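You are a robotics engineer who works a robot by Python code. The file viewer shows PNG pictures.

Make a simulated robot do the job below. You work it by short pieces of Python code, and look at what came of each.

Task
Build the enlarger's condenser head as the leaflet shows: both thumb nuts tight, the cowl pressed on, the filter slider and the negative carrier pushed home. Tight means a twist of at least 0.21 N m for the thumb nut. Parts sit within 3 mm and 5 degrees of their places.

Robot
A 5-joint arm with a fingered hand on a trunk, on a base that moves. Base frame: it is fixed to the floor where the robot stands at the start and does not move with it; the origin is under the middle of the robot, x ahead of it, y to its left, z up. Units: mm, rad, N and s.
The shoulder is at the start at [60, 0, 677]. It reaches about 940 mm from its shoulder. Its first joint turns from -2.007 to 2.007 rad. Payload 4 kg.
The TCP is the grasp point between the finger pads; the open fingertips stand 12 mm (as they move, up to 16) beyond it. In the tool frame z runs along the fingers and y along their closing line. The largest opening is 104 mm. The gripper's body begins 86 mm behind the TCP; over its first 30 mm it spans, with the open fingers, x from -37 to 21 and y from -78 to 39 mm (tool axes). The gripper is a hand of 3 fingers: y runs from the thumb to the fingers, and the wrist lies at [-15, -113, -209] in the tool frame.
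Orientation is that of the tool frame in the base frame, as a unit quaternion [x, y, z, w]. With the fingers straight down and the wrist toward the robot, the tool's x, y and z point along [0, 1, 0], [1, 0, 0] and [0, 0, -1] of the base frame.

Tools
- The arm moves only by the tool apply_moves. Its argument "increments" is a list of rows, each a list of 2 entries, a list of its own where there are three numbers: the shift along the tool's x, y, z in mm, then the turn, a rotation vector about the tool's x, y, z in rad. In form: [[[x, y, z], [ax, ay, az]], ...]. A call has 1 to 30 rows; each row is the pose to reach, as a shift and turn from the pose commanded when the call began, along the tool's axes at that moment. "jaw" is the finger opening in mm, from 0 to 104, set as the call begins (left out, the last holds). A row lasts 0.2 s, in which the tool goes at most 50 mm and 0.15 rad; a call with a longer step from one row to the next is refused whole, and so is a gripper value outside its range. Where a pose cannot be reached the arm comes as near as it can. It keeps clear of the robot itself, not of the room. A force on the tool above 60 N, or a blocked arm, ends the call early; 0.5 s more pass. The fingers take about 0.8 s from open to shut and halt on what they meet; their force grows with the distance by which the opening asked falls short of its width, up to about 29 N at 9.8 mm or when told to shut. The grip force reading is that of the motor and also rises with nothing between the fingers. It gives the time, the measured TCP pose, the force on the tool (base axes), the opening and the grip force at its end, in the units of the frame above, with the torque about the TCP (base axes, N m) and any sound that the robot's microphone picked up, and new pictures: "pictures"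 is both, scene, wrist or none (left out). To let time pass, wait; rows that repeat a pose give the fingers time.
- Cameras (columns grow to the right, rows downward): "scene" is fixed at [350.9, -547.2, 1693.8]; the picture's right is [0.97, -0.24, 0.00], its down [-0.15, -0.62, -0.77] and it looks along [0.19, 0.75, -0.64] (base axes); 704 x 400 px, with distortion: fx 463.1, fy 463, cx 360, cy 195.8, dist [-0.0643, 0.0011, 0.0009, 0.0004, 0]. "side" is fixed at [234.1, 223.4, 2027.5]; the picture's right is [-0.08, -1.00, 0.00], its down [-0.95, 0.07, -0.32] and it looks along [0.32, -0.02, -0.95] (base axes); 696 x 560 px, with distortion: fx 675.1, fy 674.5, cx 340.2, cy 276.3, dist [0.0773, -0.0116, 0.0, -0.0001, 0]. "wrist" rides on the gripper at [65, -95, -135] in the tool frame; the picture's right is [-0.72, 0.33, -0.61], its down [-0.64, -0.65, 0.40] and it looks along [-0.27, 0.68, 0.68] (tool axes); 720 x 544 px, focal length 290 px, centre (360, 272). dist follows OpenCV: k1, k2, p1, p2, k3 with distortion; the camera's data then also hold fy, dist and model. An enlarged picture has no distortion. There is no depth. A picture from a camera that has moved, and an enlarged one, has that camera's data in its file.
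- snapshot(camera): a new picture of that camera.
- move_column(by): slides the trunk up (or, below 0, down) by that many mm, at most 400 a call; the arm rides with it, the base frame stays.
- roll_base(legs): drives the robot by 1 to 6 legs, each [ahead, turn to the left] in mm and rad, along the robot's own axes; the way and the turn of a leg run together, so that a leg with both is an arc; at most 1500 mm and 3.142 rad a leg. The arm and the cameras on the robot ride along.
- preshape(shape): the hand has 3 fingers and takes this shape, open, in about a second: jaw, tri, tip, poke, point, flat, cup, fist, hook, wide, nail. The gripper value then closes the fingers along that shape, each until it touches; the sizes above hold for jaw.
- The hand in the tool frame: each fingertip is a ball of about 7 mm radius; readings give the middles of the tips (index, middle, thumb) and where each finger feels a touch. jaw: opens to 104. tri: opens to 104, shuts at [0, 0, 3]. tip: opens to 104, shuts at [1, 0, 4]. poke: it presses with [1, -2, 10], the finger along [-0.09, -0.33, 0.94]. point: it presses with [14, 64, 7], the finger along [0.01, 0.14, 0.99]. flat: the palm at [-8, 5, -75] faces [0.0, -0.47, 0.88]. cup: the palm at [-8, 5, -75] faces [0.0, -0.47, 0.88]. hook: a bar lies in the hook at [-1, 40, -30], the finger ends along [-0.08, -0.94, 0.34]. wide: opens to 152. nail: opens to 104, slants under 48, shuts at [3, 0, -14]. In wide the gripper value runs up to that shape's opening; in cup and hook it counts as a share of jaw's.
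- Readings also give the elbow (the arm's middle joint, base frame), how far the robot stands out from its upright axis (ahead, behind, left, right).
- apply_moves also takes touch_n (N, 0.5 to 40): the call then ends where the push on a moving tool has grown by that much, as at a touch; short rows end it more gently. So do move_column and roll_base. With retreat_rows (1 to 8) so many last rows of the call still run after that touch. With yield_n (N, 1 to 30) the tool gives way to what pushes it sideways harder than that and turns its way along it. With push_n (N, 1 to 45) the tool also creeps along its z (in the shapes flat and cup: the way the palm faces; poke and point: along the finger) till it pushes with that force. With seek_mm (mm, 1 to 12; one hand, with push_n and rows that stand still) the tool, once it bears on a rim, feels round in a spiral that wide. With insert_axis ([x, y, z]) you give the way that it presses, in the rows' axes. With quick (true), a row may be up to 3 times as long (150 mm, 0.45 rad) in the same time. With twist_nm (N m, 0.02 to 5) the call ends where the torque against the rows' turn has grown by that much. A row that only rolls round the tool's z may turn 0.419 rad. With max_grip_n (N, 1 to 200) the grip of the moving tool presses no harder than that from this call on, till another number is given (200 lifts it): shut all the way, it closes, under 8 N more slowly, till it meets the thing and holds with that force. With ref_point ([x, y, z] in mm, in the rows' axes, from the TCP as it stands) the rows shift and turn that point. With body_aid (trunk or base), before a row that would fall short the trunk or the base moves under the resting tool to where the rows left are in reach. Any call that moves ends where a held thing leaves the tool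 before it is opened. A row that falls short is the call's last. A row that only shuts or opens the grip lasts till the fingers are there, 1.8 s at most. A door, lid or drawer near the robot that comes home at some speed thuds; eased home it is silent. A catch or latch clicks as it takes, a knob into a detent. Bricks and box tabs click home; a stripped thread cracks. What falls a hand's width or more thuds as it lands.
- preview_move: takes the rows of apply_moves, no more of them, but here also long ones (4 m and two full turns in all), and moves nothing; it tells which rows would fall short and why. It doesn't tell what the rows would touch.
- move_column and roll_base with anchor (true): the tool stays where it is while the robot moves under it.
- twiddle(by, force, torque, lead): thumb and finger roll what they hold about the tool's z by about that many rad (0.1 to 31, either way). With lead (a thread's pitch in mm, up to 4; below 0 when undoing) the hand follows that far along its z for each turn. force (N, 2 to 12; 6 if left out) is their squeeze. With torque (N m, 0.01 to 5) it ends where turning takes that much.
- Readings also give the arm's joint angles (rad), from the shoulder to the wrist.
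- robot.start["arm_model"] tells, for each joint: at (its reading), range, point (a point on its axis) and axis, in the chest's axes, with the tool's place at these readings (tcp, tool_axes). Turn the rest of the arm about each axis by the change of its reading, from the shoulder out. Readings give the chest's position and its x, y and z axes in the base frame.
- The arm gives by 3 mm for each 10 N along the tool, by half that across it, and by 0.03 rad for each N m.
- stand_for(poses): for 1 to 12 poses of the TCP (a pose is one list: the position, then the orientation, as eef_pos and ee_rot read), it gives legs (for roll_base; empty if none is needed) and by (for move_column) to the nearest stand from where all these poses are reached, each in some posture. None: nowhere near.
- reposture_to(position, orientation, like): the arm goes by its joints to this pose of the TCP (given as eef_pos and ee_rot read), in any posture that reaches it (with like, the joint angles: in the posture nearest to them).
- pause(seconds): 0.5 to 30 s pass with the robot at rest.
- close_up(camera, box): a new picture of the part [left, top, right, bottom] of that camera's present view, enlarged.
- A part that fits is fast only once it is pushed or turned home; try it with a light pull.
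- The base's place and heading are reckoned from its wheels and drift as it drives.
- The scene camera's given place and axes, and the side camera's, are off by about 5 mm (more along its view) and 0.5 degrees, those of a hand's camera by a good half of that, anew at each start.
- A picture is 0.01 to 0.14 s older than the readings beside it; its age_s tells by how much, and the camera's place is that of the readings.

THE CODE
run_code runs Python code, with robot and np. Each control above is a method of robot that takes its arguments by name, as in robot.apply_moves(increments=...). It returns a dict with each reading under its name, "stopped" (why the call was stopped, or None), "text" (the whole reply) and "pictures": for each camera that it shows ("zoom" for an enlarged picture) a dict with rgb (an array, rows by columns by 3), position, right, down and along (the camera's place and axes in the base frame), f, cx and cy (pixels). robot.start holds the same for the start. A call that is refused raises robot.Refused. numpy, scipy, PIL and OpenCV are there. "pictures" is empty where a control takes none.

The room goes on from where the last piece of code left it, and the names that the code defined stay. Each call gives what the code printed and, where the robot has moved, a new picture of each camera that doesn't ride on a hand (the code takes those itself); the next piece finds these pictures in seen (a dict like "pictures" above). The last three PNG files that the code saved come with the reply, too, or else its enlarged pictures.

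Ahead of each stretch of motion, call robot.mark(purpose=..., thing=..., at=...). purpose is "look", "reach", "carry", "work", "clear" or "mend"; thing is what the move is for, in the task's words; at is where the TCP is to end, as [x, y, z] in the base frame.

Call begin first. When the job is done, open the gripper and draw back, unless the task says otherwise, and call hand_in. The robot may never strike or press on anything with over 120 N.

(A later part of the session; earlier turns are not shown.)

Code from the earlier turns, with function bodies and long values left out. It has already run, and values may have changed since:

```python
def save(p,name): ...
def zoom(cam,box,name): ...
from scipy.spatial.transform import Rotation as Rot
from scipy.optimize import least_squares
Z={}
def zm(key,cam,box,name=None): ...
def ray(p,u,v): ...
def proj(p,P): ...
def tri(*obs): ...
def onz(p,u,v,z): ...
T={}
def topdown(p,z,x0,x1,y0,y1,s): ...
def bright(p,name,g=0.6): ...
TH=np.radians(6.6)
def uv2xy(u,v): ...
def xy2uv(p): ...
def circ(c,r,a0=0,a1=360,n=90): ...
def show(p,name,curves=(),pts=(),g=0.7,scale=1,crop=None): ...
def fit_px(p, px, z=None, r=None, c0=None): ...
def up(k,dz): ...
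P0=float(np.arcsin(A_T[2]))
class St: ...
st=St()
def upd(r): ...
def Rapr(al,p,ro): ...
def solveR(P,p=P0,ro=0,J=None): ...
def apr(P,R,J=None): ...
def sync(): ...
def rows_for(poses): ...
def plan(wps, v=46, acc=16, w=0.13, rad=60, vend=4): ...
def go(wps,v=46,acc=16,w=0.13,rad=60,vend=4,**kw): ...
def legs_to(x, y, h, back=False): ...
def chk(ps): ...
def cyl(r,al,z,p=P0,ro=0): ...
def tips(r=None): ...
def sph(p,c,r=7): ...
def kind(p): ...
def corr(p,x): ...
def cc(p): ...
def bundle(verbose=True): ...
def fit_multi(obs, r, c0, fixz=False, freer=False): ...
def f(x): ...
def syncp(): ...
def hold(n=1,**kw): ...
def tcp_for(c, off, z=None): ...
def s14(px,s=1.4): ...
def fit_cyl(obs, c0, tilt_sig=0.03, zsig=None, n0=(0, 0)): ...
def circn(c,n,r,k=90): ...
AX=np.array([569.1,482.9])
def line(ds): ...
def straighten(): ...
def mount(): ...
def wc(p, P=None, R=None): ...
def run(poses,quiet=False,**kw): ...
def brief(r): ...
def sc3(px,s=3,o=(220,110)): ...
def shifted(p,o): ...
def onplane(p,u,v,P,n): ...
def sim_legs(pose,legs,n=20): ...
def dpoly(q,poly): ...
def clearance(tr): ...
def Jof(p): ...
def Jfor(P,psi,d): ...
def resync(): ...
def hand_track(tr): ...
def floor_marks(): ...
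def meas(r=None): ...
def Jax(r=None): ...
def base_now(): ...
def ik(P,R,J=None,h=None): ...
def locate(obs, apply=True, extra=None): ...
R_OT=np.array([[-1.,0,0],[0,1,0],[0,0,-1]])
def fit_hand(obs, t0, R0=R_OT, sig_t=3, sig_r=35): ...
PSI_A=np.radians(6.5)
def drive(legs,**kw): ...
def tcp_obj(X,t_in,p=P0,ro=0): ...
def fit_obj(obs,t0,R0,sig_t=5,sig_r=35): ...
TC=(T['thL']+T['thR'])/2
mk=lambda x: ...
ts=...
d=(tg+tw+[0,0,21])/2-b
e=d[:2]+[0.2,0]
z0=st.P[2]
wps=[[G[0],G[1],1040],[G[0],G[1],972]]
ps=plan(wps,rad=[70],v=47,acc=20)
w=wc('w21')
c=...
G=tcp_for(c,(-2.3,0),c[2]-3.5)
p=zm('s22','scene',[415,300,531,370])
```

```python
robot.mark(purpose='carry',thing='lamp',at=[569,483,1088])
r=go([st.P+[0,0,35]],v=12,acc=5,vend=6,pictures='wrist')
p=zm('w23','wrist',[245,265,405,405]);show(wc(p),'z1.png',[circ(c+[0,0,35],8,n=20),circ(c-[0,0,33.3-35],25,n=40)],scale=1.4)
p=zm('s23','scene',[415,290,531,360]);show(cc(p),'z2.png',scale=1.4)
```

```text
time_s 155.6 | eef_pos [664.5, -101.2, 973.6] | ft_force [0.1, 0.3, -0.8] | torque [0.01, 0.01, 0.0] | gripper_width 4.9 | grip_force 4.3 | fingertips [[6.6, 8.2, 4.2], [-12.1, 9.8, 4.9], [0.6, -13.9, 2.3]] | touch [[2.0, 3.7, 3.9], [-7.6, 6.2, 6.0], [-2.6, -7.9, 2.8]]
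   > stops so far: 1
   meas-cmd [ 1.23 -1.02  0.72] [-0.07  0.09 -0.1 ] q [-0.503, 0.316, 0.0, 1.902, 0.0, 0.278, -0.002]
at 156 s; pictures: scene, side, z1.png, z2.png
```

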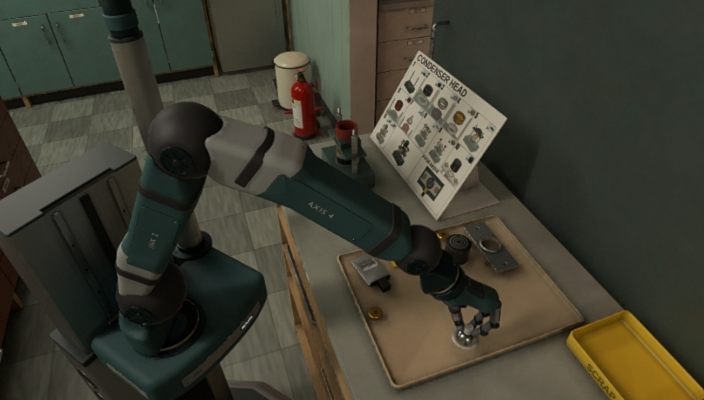

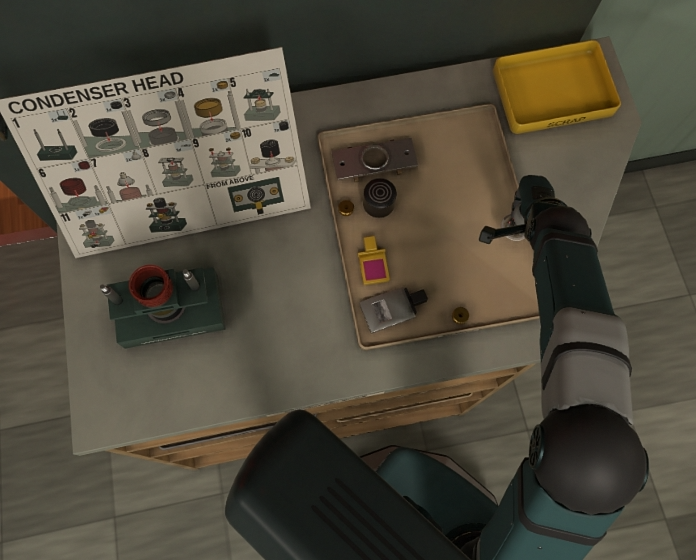

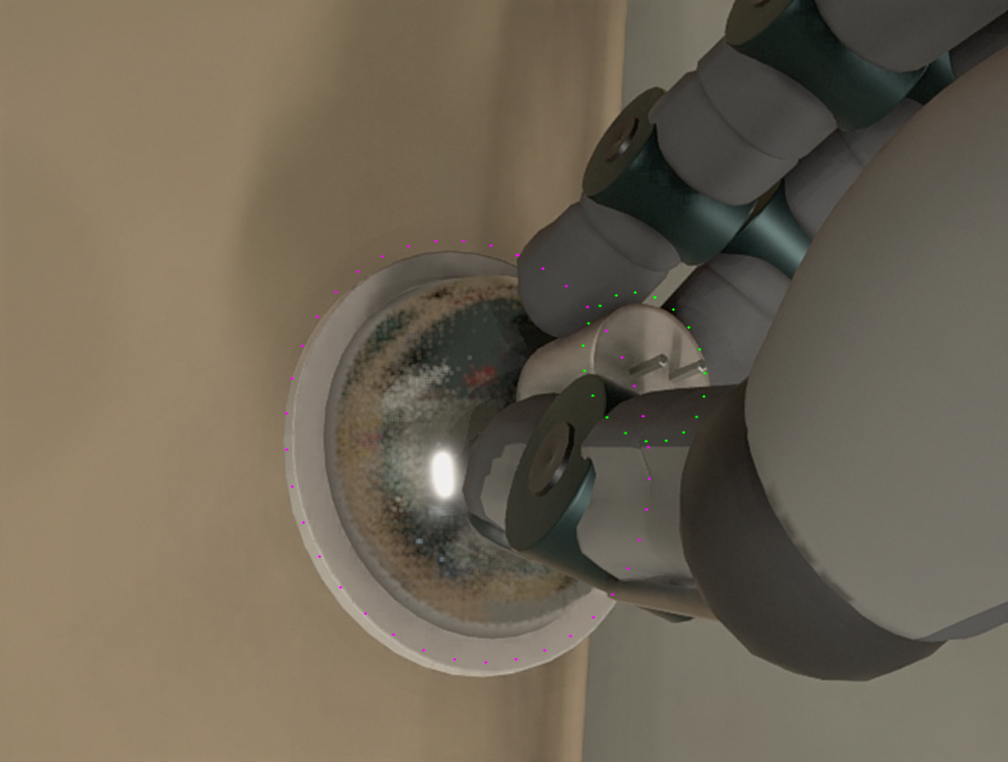

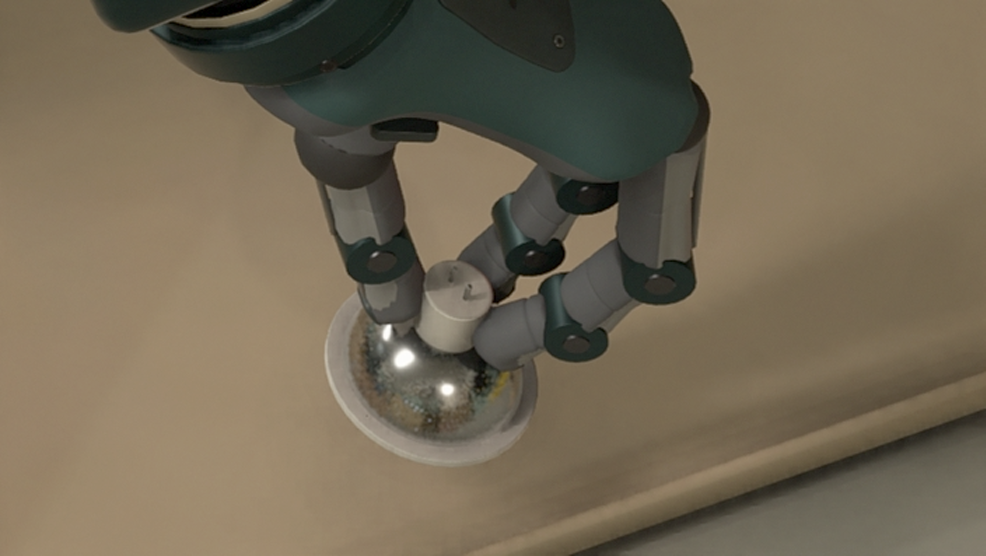

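```python
Hh=tcp_for(np.r_[AX+[2.5,0],0],(-3.5,-1.2),1110)
wps=[st.P+[0,0,70],[610,320,1140],[Hh[0],Hh[1],1142],Hh]
ps=plan(wps,rad=[60,100,22],v=38,acc=8); chk(ps)
r=run(ps,pictures='wrist')
p=zm('w24','wrist',[225,265,405,425]);show(wc(p),'z1.png',[circ(np.r_[AX,1058],29)[::3]],scale=1.4)
p=zm('s24','scene',[290,80,406,150]);show(cc(p),'z2.png',scale=3,crop=(200,80,480,360))
```

```text
n 24 qmin [-1.56  0.07  1.31  0.28 -0.  ] qmax [-0.5   0.41  1.9   0.79  0.  ] True
time_s 160.9 | eef_pos [561.5, 497.1, 1109.5] | ft_force [0.2, -0.3, -0.2] | torque [0.01, 0.02, 0.01] | gripper_width 6.7 | grip_force 4.1 | fingertips [[6.6, 8.2, 4.2], [-10.2, 8.6, 3.4], [0.5, -13.6, 3.1]] | touch [[2.5, 4.2, 4.2], [-6.8, 5.9, 4.8], [-1.5, -7.9, 2.6]]
   > stops so far: 1
   meas-cmd [-0.35 -0.97 -0.5 ] [-0.27  0.24  0.17] q [-1.562, 0.412, 0.0, 1.361, 0.0, 0.728, -0.003]
at 161 s; pictures: scene, side, z1.png, z2.png
```

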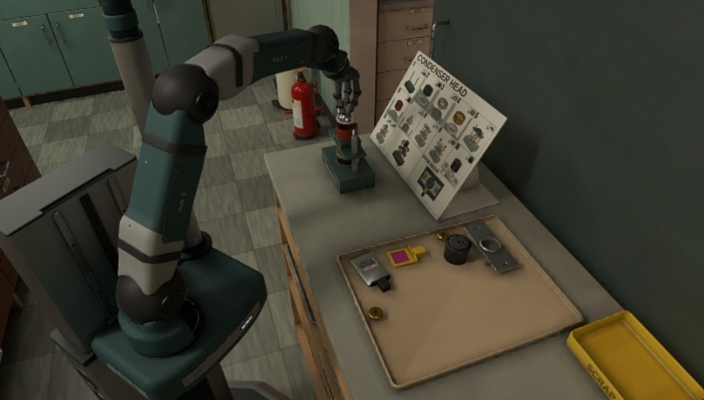

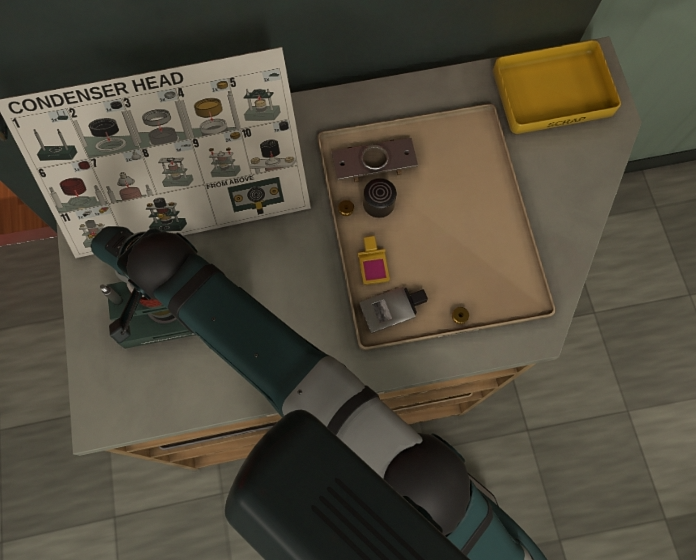

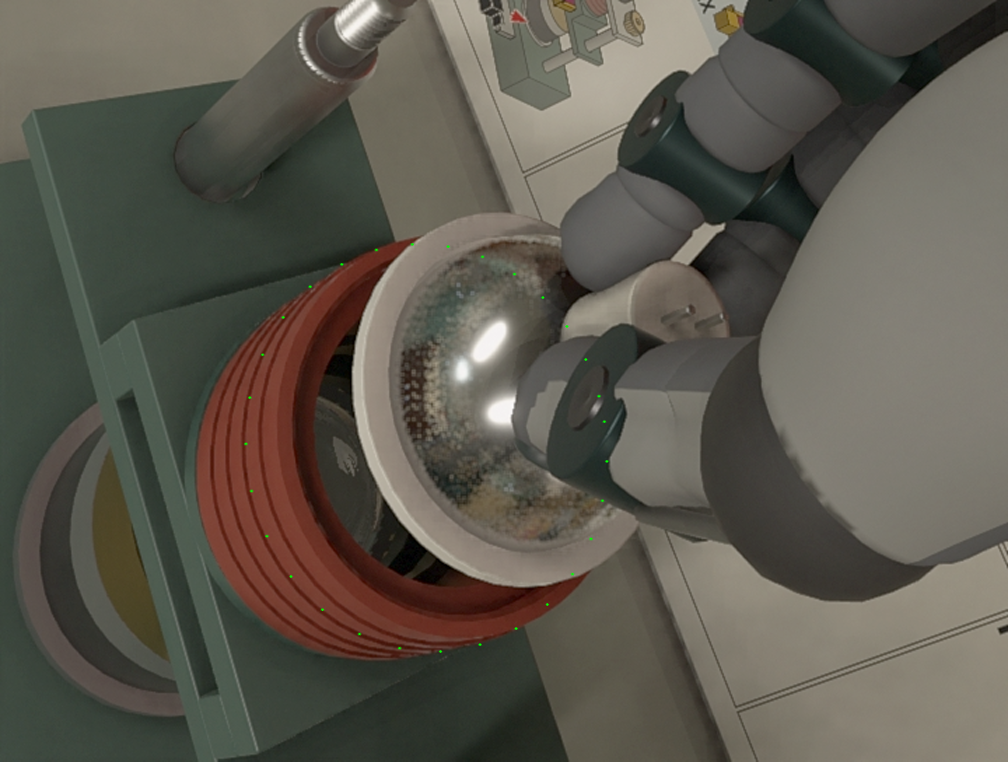

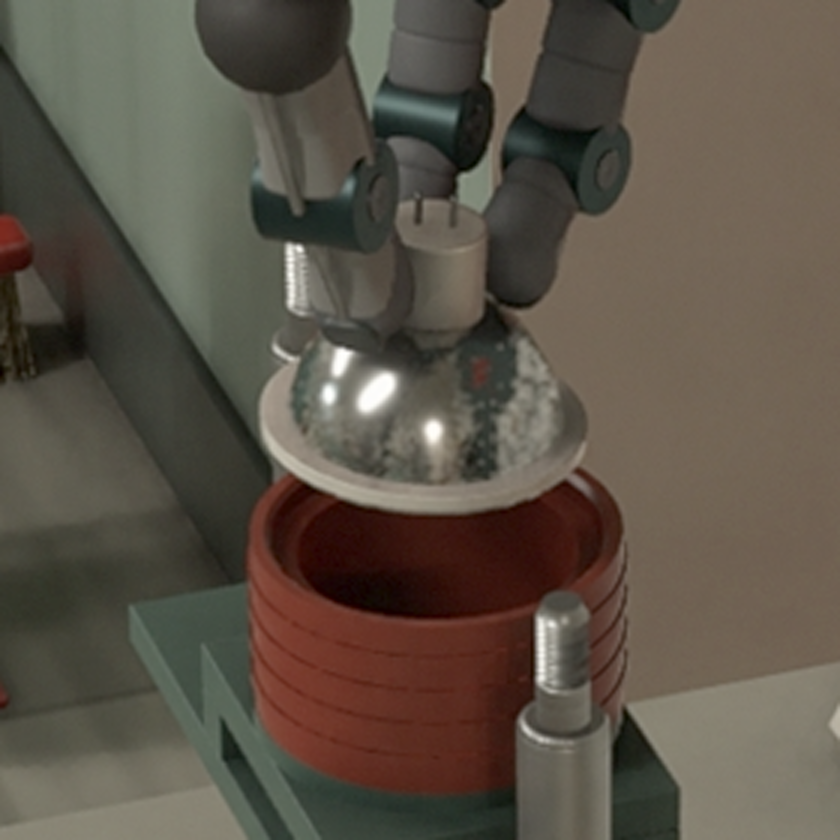

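```python
w=wc('w24');o=(200,80)
tg,_=fit_cyl([(w,s14([(279,430),(310,315),(400,243),(330,570),(440,632),(570,597)]),29,0)],np.r_[AX,1058.3],tilt_sig=1e-4,zsig=0.7)
ts2,_=fit_cyl([(cc('s24'),sc3([(247,535),(625,520),(435,629)],3,o),29,0)],np.r_[AX,1058.8],tilt_sig=1e-4,zsig=0.1)
s_=shifted(cc('s24'),tg-ts2)
c,n=fit_cyl([(w,s14([(490,212),(361,380),(525,586),(400,255),(410,520),(620,550)]),25,0),(w,s14([(670,261),(631,305),(728,320)]),8,-33.3),(s_,sc3([(260,412),(587,428),(420,501)],3,o),25,0),(s_,sc3([(487,228),(440,250),(440,199)],3,o),8,-33.3)],st.P+[0,0,-30],zsig=2,tilt_sig=0.1)
print('in tool',st.R.T@(c-st.P)); b=c-3*n; d=tg-b; print('need',d)
show(w,'z1.png',[circn(c,n,25),circn(c+33.3*n,n,8,30),circ(tg,29)],scale=1.4)
show(s_,'z2.png',[circn(c,n,25),circn(c+33.3*n,n,8,30),circ(tg,29)],scale=3,crop=(200,80,480,360))
```

```text
cyl [ 573.79  483.35 1058.54] tilt deg [-0.  0.] sd [0.28 0.14 0.57] maxres 0.30
cyl [ 569.06  482.32 1058.81] tilt deg [-0. -0.] sd [0.18 0.3  0.1 ] maxres 0.45
cyl [ 572.07  484.37 1078.15] tilt deg [ 3.63 -0.51] sd [0.15 0.12 0.15] maxres 0.77
in tool [-2.77  0.14 31.85]
need [  1.91  -1.05 -16.62]
at 161 s; pictures: z1.png, z2.png
```

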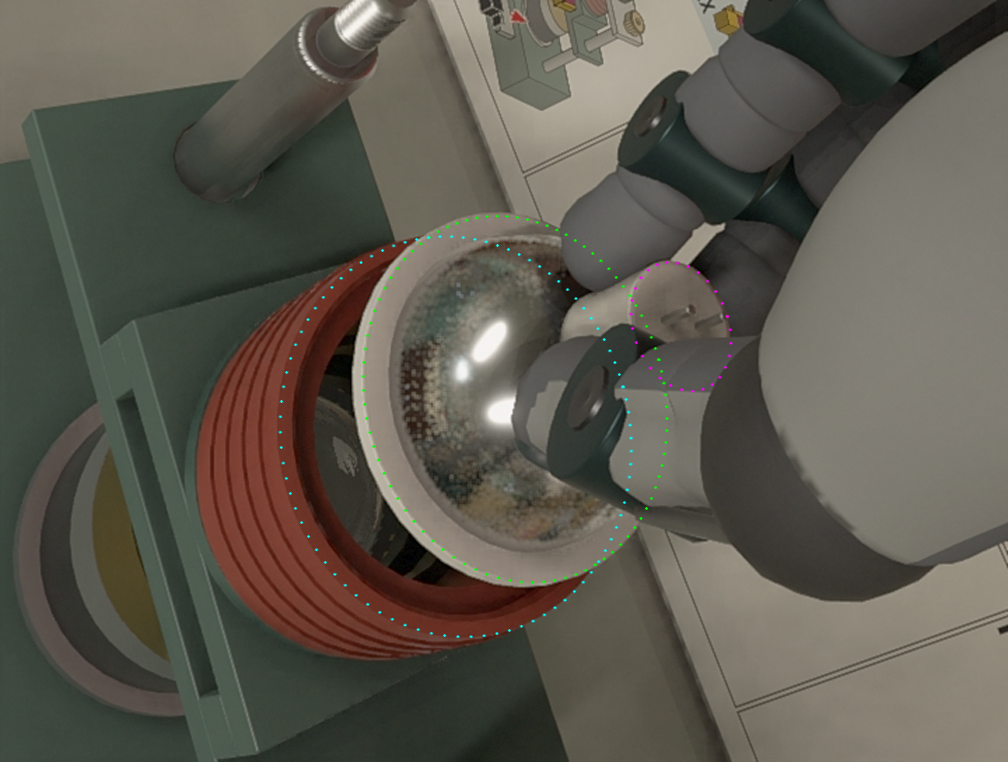

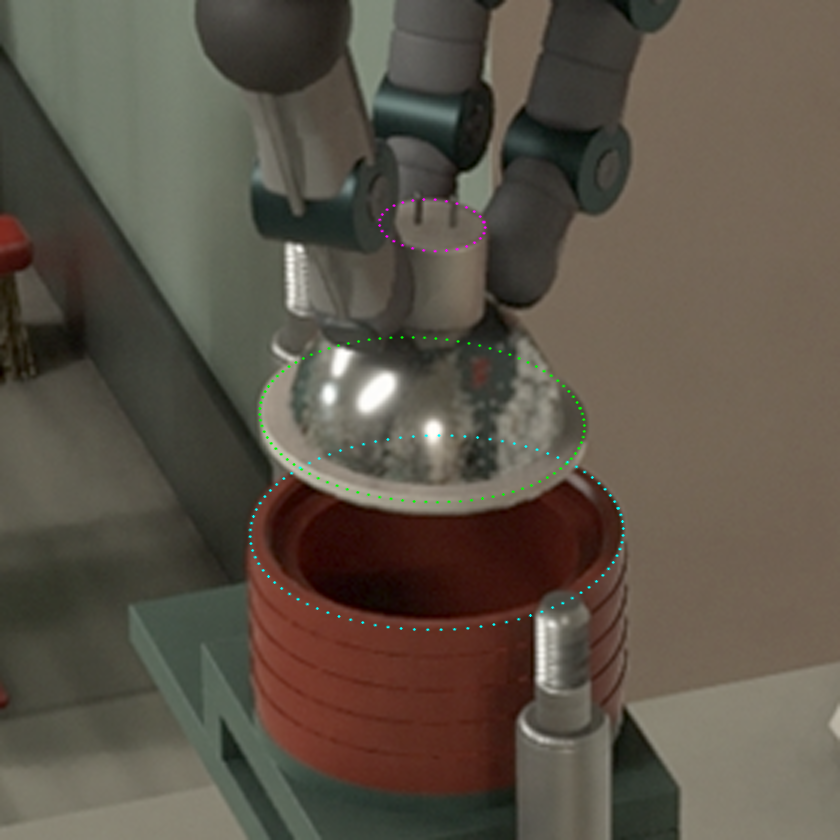

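```python
e=d[:2];z0=st.P[2]
r=run(line([[*(e*0.6),-4],[*e,-8],[*e,-12],[*e,-14.5],[*e,-16.5],[*e,-18],[*e,-19.5],[*e,-21],[*e,-22.5]]),touch_n=2.5,pictures='wrist');print('went',z0-st.P[2])
p=zm('w25','wrist',[225,265,405,425]);show(p,'z1.png',scale=1.4)
p=zm('s25','scene',[290,80,406,150]);show(cc(p),'z2.png',scale=3,crop=(200,80,480,360))
```

```text
stopped stopped in row 9: the force on the tool changed by as much as was asked; the commanded pose now lies on the row's line, as far along as the tool got | time_s 163.2 | eef_pos [562.0, 496.4, 1089.9] | ft_force [-1.1, 0.3, 1.4] | torque [-0.01, -0.02, -0.03] | gripper_width 7.8 | grip_force 4.9 | fingertips [[6.6, 8.2, 4.2], [-10.2, 8.6, 3.4], [-0.5, -13.8, 3.5]] | touch [[1.8, 3.9, 3.9], [-7.1, 6.6, 6.9], [-1.0, -7.8, 3.2]]
   > stops so far: 1
   meas-cmd [0. 0. 0.] [-0.25 -0.01  0.32] q [-1.559, 0.421, 0.0, 1.4, 0.0, 0.679, -0.007]
went 20.09999999999991
at 163 s; pictures: scene, side, z1.png, z2.png
```

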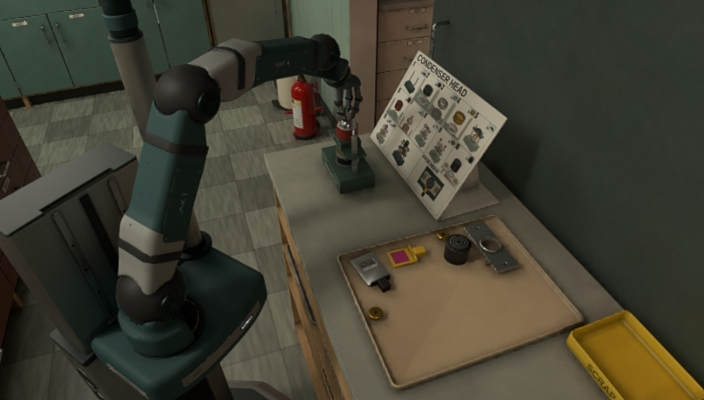

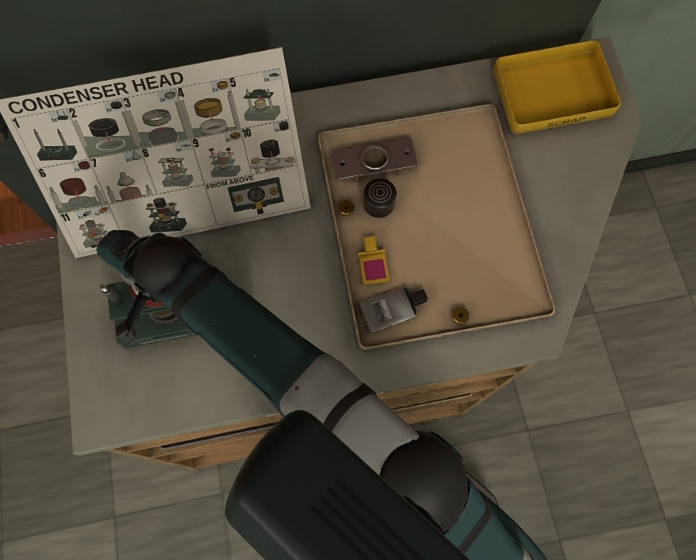

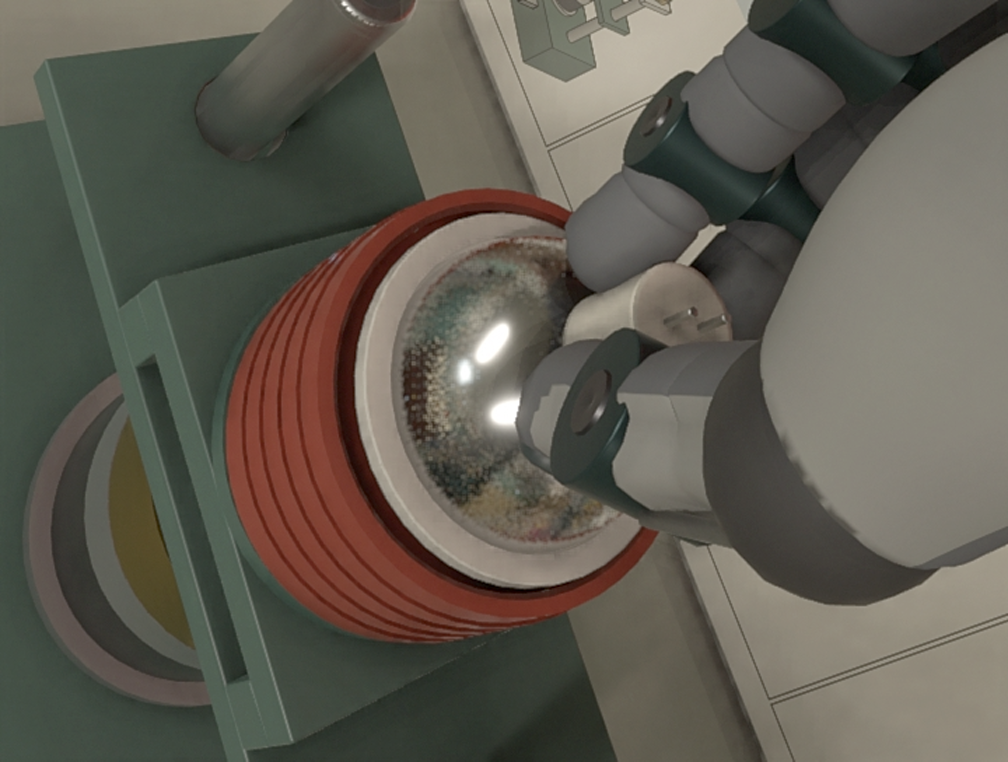

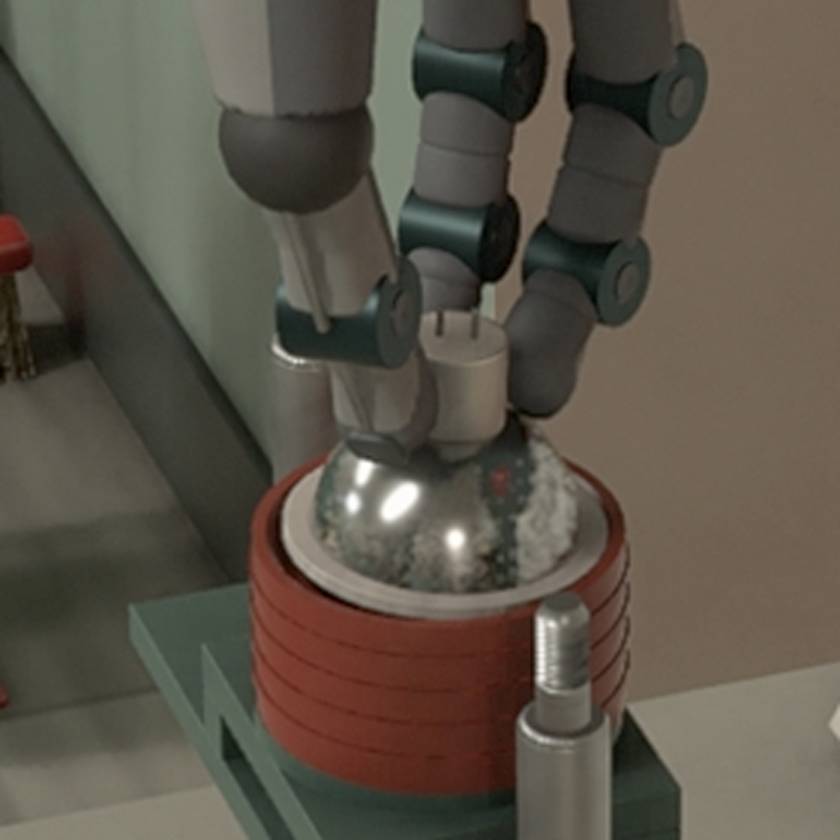

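```python
robot.mark(purpose='clear',thing='lamp',at=[st.P[0],st.P[1],1130])
r=hold(2,jaw=30,quiet=True)
G=tcp_for(TC,(4,-1),920)
r=go([st.P+[0,0,45],[610,400,1135]],rad=25,v=35,acc=12,vend=20,quiet=True)
robot.mark(purpose='reach',thing='top plate',at=G.tolist())
wps=[[720,150,1100],[G[0],G[1],1030],[G[0],G[1],972]]
ps=plan(wps,rad=[100,40],v=47,acc=20); chk(ps)
r=run(ps,jaw=64,pictures='wrist')
p=zm('w26','wrist',[150,250,450,490]);show(wc(p),'z1.png',[circ(T['cowl'],29,n=40)],pts=[T[k] for k in('thL','thR','tFL','tFR','tBL','tBR','nut1','cowl')],scale=1.4)
p=zm('s26','scene',[290,80,406,150]);show(cc(p),'z2.png',scale=3,crop=(200,80,480,360))
p=zm('d26','side',[95,250,235,365]);show(cc(p),'z3.png',scale=1.4)
```

```text
n 13 qmin [-1.39  0.27  1.21  0.52 -0.  ] qmax [-0.88  0.73  1.54  0.75  0.  ] True
time_s 169.9 | eef_pos [825.1, 122.2, 973.0] | ft_force [-0.4, -0.1, -0.2] | torque [-0.01, 0.01, 0.05] | gripper_width 62.6 | grip_force 0.1 | fingertips [[5.9, 39.6, 4.3], [-11.0, 38.5, 4.1], [-0.4, -39.1, 2.3]]
   > stops so far: 1
   meas-cmd [0.11 0.31 1.  ] [-0.16 -0.01  0.38] q [-0.878, 0.733, 0.0, 1.232, 0.0, 0.529, -0.005]
at 170 s; pictures: scene, side, z1.png, z2.png, z3.png
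```

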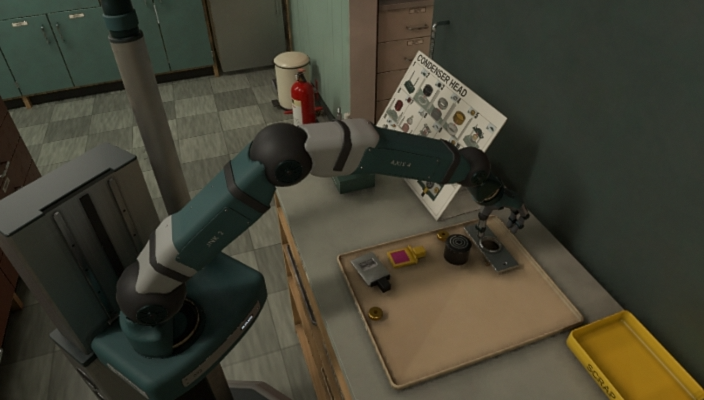

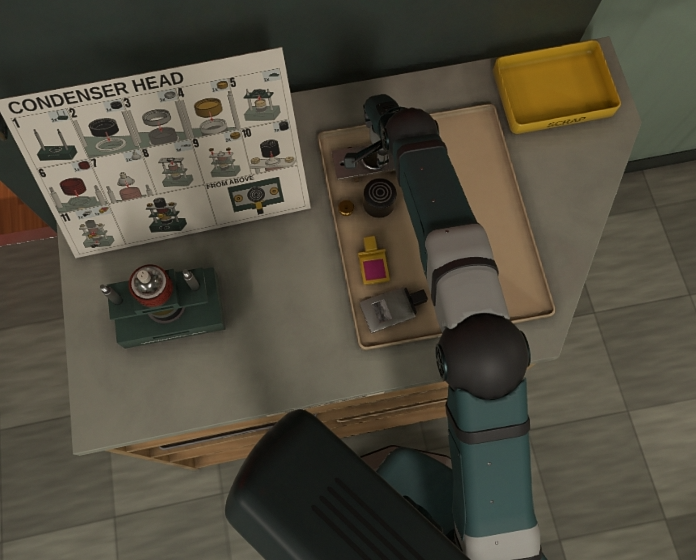

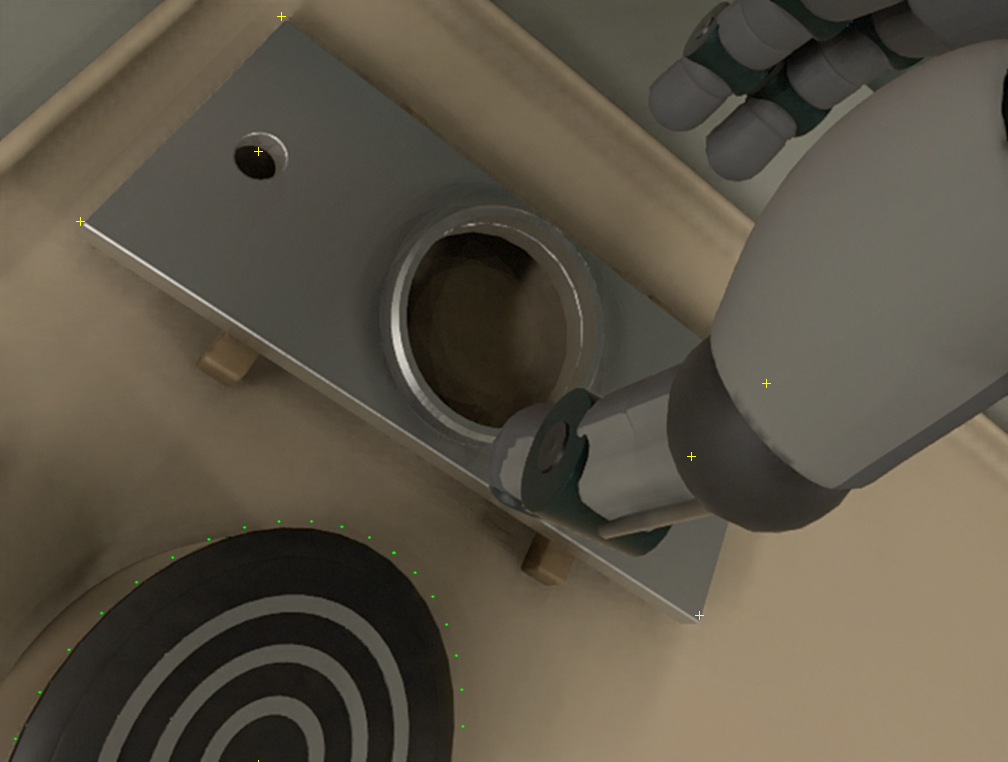

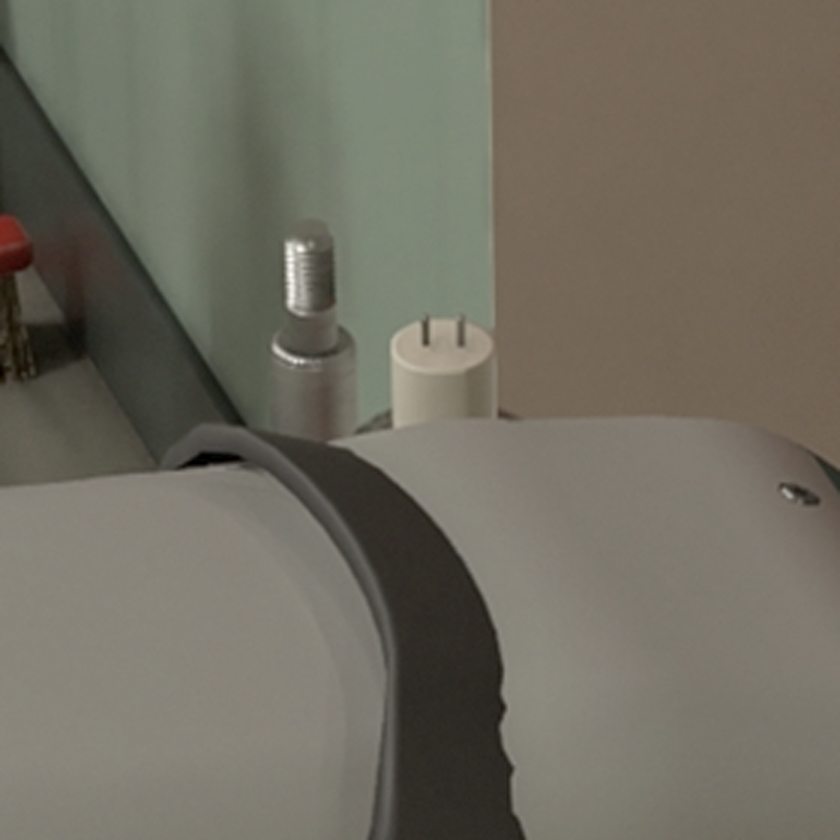

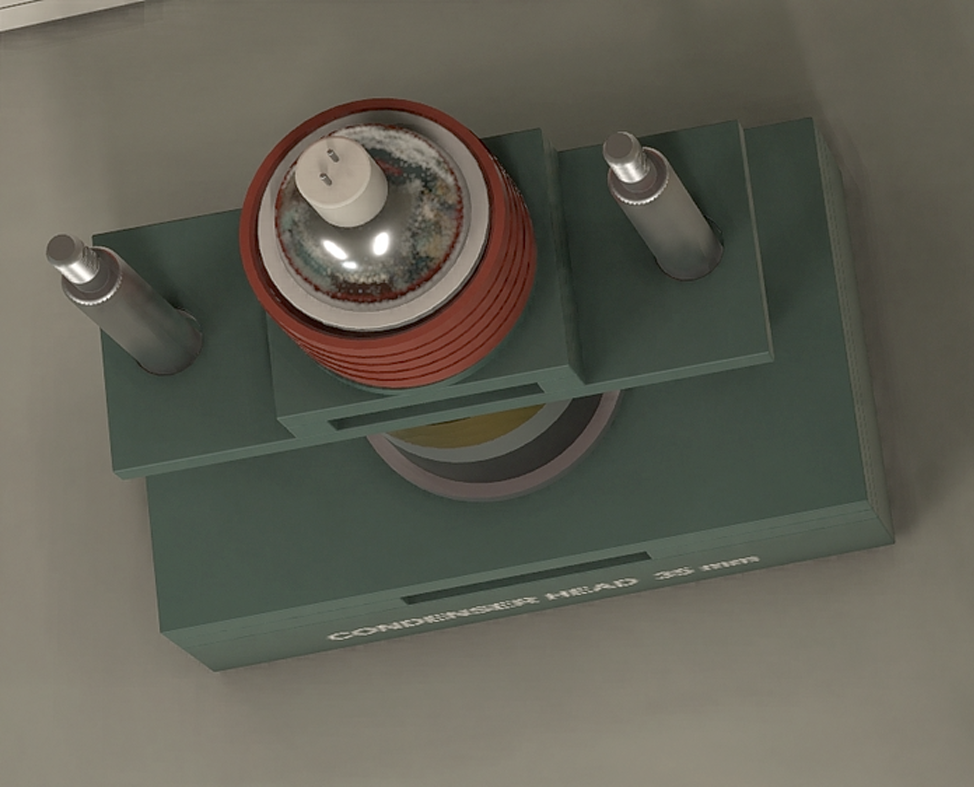

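```python
obs=[(Z['w26'],T[k],s14([v])[0]) for k,v in dict(tBL=(286,20),tFL=(82,222),thL=(261,155),tFR=(699,617)).items()]
locate(obs)
Wl=st.log[-1]['pictures']['wrist']
print('cowl',onz(wc('w26'),*s14([(268,755)])[0],950.5),T['cowl'])
G=tcp_for(TC,(2,-1.0),920.0);print(G-st.P, 'cowl in tool',solveR(G).T@(T['cowl']-G))
r=run(line([(G-st.P)*[f,f,0]+[0,0,(G-st.P)[2]*g] for f,g in ((.6,.08),(1,.18),(1,.28),(1,.38),(1,.48),(1,.58),(1,.68),(1,.78),(1,.87),(1,.95),(1,1))]),touch_n=3,pictures='wrist')
p=zm('w27','wrist',[150,230,450,470]);show(wc(p),'z1.png',pts=[T[k] for k in('thL','thR','tFL','tFR','tBL','tBR','nut1','cowl')],scale=1.4)
p=zm('s27','scene',[425,205,541,275]);show(cc(p),'z2.png',[sph(cc(p),c) for c in tips()],scale=1.5)
```

```text
locate [-0.05  0.78  0.48  0.09  0.04  3.45] res mm [-0.5 -0.2  0.4  0.2  0.  -0.4  0.   0.2]
G yaw deg -1.0311549061664593 t [ 0.39 -0.33  0.  ] tool yaw 5.130719393617707 base uv [88.33 65.94]
cowl [743.18 109.56 950.5 ] [741.94 109.7  950.42]
[ -0.14   1.21 -52.48] cowl in tool [  8.75 -85.05 -30.42]
time_s 172.6 | eef_pos [827.7, 125.5, 920.2] | ft_force [-1.0, 0.7, 0.0] | torque [-0.01, 0.02, 0.01] | gripper_width 63.7 | grip_force 0.0 | fingertips [[5.9, 39.6, 4.3], [-11.0, 38.5, 4.1], [-0.4, -39.1, 2.3]]
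   > stops so far: 1
   meas-cmd [2.8  2.05 0.2 ] [ 0.12  0.09 -0.03] q [-0.88, 0.794, 0.0, 1.279, 0.0, 0.422, -0.003]
at 173 s; pictures: scene, side, z1.png, z2.png
```

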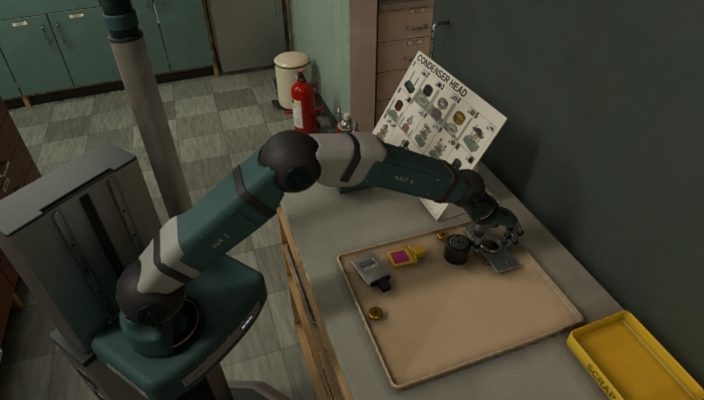

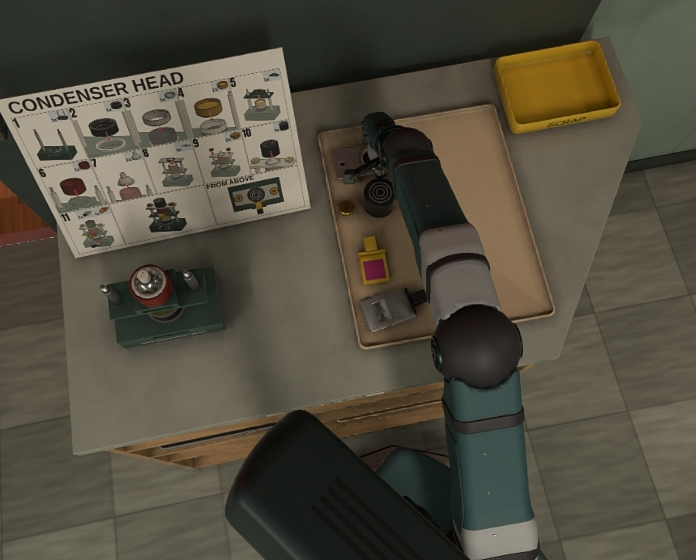

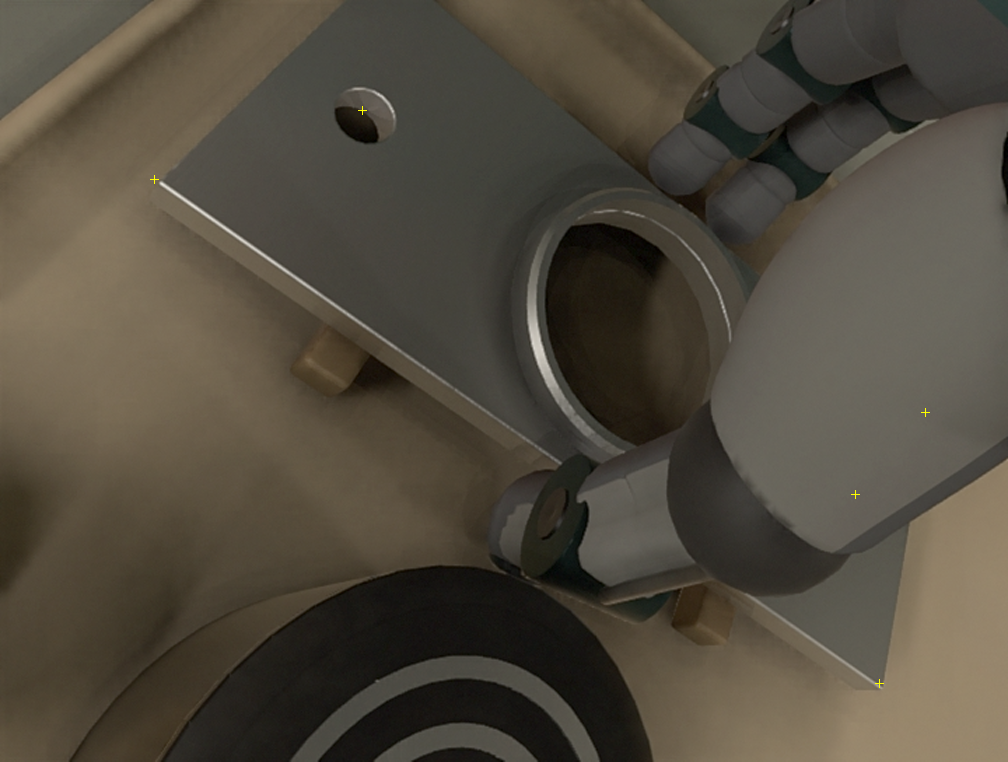

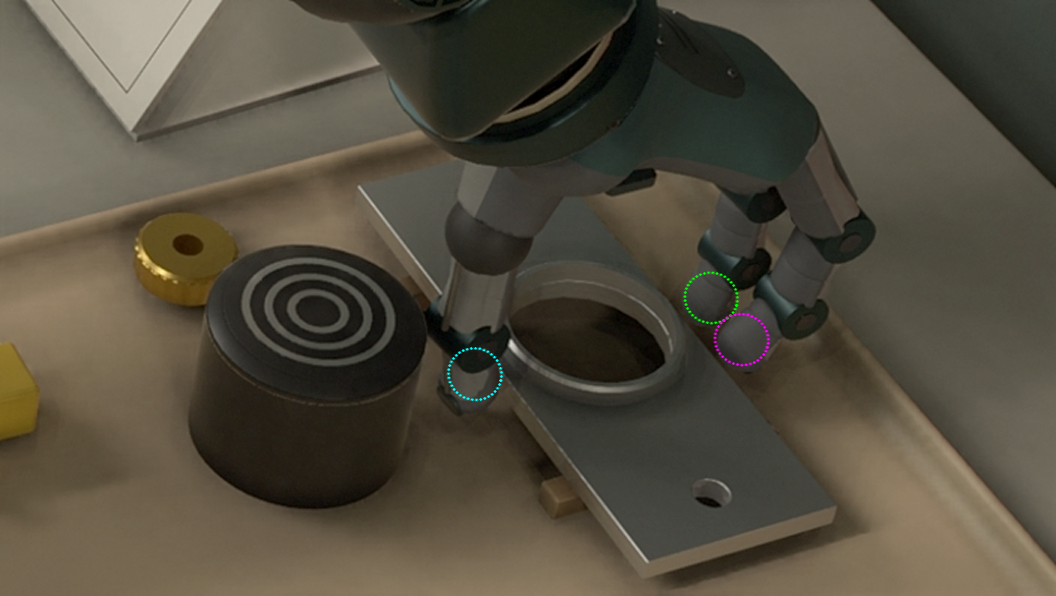

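```python
r=hold(2,jaw=0,max_grip_n=14)
robot.mark(purpose='carry',thing='top plate',at=[569,483,1065])
if r['touch'][2] is not None and 45<r['gripper_width']<58:
    r=go([st.P+[0,0,58]],v=16,acc=5,vend=10,pictures='wrist')
    p=zm('w28','wrist',[150,200,450,470]);show(p,'z1.png',scale=1.4)
    p=zm('s28','scene',[435,195,551,265]);show(cc(p),'z2.png',scale=1.5)
```

```text
time_s 174.0 | eef_pos [827.9, 125.6, 919.9] | ft_force [0.9, -0.5, 0.0] | mean force [-0.29, 0.2, -0.09] | torque [-0.01, 0.0, 0.0] | gripper_width 51.4 | grip_force 14.1 | fingertips [[4.4, 31.7, 4.0], [-10.3, 32.2, 3.6], [0.7, -36.3, 3.2]] | touch [[5.1, 26.1, 3.9], [-11.8, 26.6, 3.3], [-0.8, -31.5, 3.1]]
   > stops so far: 1
   meas-cmd [ 3.    2.14 -0.1 ] [ 0.12  0.09 -0.03] q [-0.88, 0.794, 0.0, 1.279, 0.0, 0.421, -0.003]
time_s 175.8 | eef_pos [827.9, 122.9, 978.5] | ft_force [-0.6, 0.0, -1.4] | torque [0.04, 0.0, -0.02] | gripper_width 51.1 | grip_force 14.5 | fingertips [[5.5, 32.0, 4.1], [-10.3, 32.2, 3.6], [0.7, -36.3, 3.2]] | touch [[4.9, 26.7, 3.9], [-10.6, 27.0, 3.8], [-0.3, -30.6, 2.8]]
   > stops so far: 1
   meas-cmd [ 2.95 -0.56  0.5 ] [-0.16 -0.01  0.25] q [-0.878, 0.73, 0.0, 1.22, 0.0, 0.546, -0.005]
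at 176 s; pictures: scene, side, z1.png, z2.png
```

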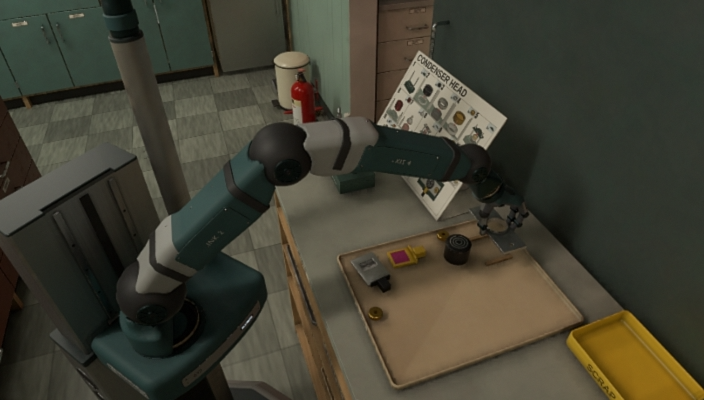

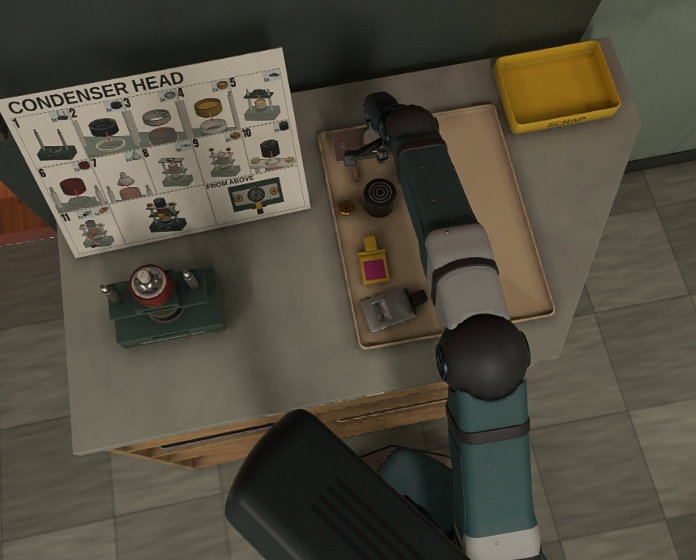

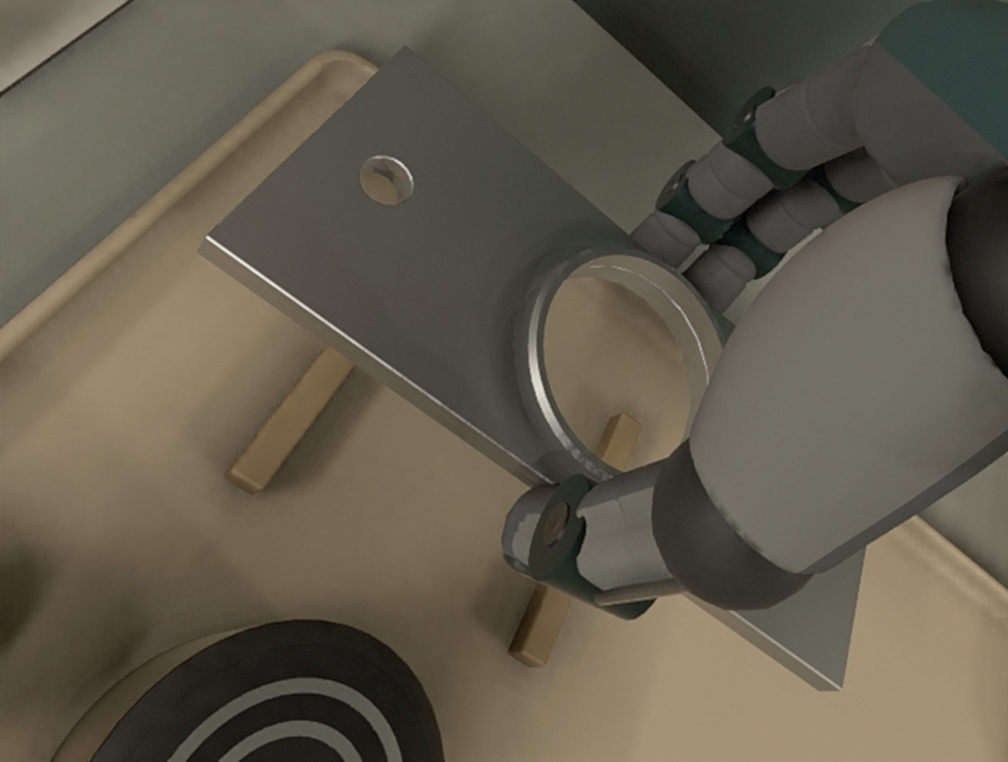

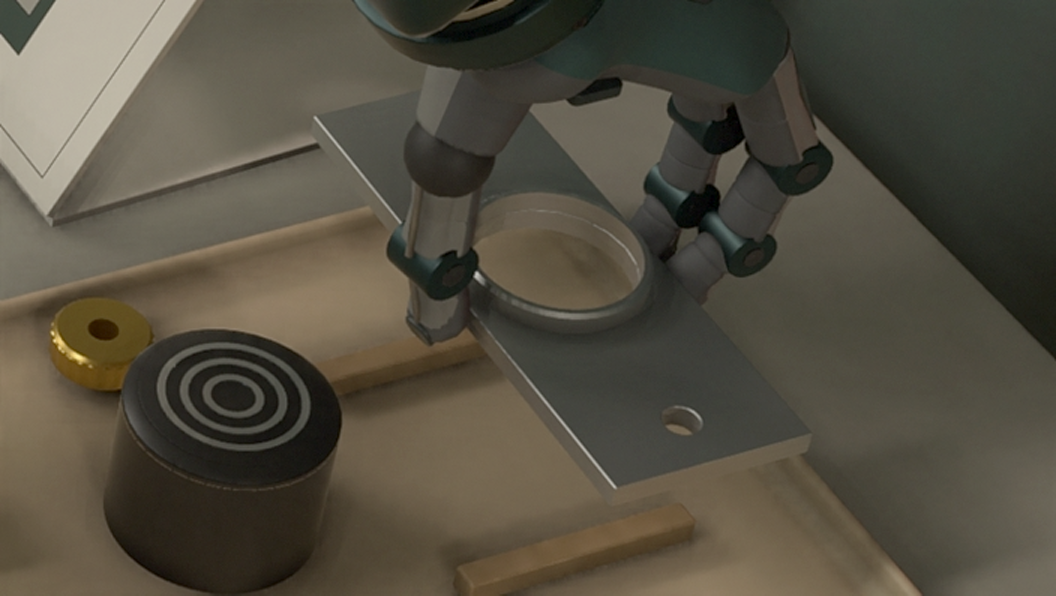

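```python
TM=dict(tBL=(-75,29,0),tFL=(-75,-29,0),thL=(-60,0,0),thR=(60,0,0),tFR=(75,-29,0),tBR=(75,29,0))
pk=dict(tBL=(405,46),tFL=(207,237),thL=(387,180),tFR=(842,686))
tt_,Rt_=fit_hand([(Z['w28'],TM[k],s14([v])[0]) for k,v in pk.items()],[2,-1,0.7],sig_t=1.5)
obs=[(cc('s28'),TM[k],s14([v],1.5)[0]) for k,v in dict(tFL=(313,117),tFR=(615,488),tBR=(811,433),thR=(683,420)).items()]
fit_obj(obs,st.P+st.R@tt_,st.R@Rt_,sig_t=1.5);print('tool yaw',np.degrees(np.arctan2(st.R[1,1],st.R[0,1])))
r=go([st.P+[-20,0,70],cyl(560,10,1140)],rad=70,v=35,acc=10,vend=6)
yaw_in=Rot.from_matrix(R_OT.T@Rt_).as_rotvec()[2];psi=PSI_A-yaw_in
Pt=np.r_[AX,0]-Rapr(psi,P0,0)@tt_
p0=base_now()
def mk(x): return [[-70,TH+np.radians(-88)-p0[2]],[-x[0],0]]
s=least_squares(lambda x:np.r_[Jof(sim_legs(p0,mk(x))[-1])-Jfor(Pt,psi,x[1])],[300,560]);legs=[[float(a),float(b)] for a,b in mk(s.x)];tr=sim_legs(p0,legs)
cl=clearance(tr);ht=hand_track(tr);print(s.x,legs,'clear',cl,'end',xy2uv(tr[-1]),np.degrees(tr[-1,2]-TH),'hand max u',ht[:,:,0].max(),ht[-1,0])
if cl[0]>328:
    r=drive(legs)
    Z['W29']=robot.snapshot(camera='wrist')['pictures']['wrist']
    show(wc('W29'),'z1.png',pts=[T[k] for k in('postL','postR','bFL','bFR','bBR','bFLb','bFRb','nut1','nut2','cowl','fwin1','fwin2','fwin3','fwin4')],scale=1.5)
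```

```text
in hand t [0.94 0.88 1.34] rot deg [-0.59 -0.06  0.54] sd [0.17 0.37 0.4 ] [0.96 0.72 0.33] res [-0.  -0.1 -0.  -0.1 -0.1  0.2  0.   0. ]
obj [828.93 110.06 977.48] tilt [0.25 0.45] yaw 5.69 res [-0.  -0.   0.  -0.   0.4  0.  -0.7  0. ]
tool yaw 4.879786632856307
time_s 178.5 | eef_pos [672.2, 143.8, 1141.5] | ft_force [1.0, -0.8, -1.8] | torque [0.0, 0.03, 0.02] | gripper_width 50.7 | grip_force 14.1 | fingertips [[6.7, 31.7, 4.2], [-12.3, 32.0, 4.8], [0.9, -36.1, 3.1]] | touch [[6.5, 27.1, 4.2], [-12.4, 26.8, 3.8], [0.4, -30.6, 3.4]]
   > stops so far: 1
   meas-cmd [1.24 1.25 1.5 ] [-0.08 -0.09  0.01] q [-0.942, 0.166, 0.0, 1.607, 0.0, 0.723, 0.0]
[334.07 564.44] [[-70.0, -0.6267778376969495], [-334.07431469930225, 0.0]] clear (333.02121023529025, 875.3637268521862) end [ 53.27 464.52] -87.99999999999994 hand max u 752.8830735133737 [587.36  64.46]
time_s 182.7 | eef_pos [511.5, 177.9, 1140.4] | ft_force [-1.1, 0.0, -0.6] | torque [-0.03, 0.01, -0.02] | gripper_width 51.0 | grip_force 14.4 | fingertips [[5.9, 32.1, 3.7], [-10.8, 32.3, 4.0], [0.0, -35.8, 2.6]] | touch [[5.9, 27.1, 4.3], [-11.7, 27.0, 4.1], [-0.5, -31.2, 3.0]]
   > stops so far: 1
base uv [ 53.54 465.9 ] -87.56973716292786 meas-cmd [ 0.43 -0.44  0.4 ] [0.   0.   0.01]
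at 183 s; pictures: scene, side, z1.png
```

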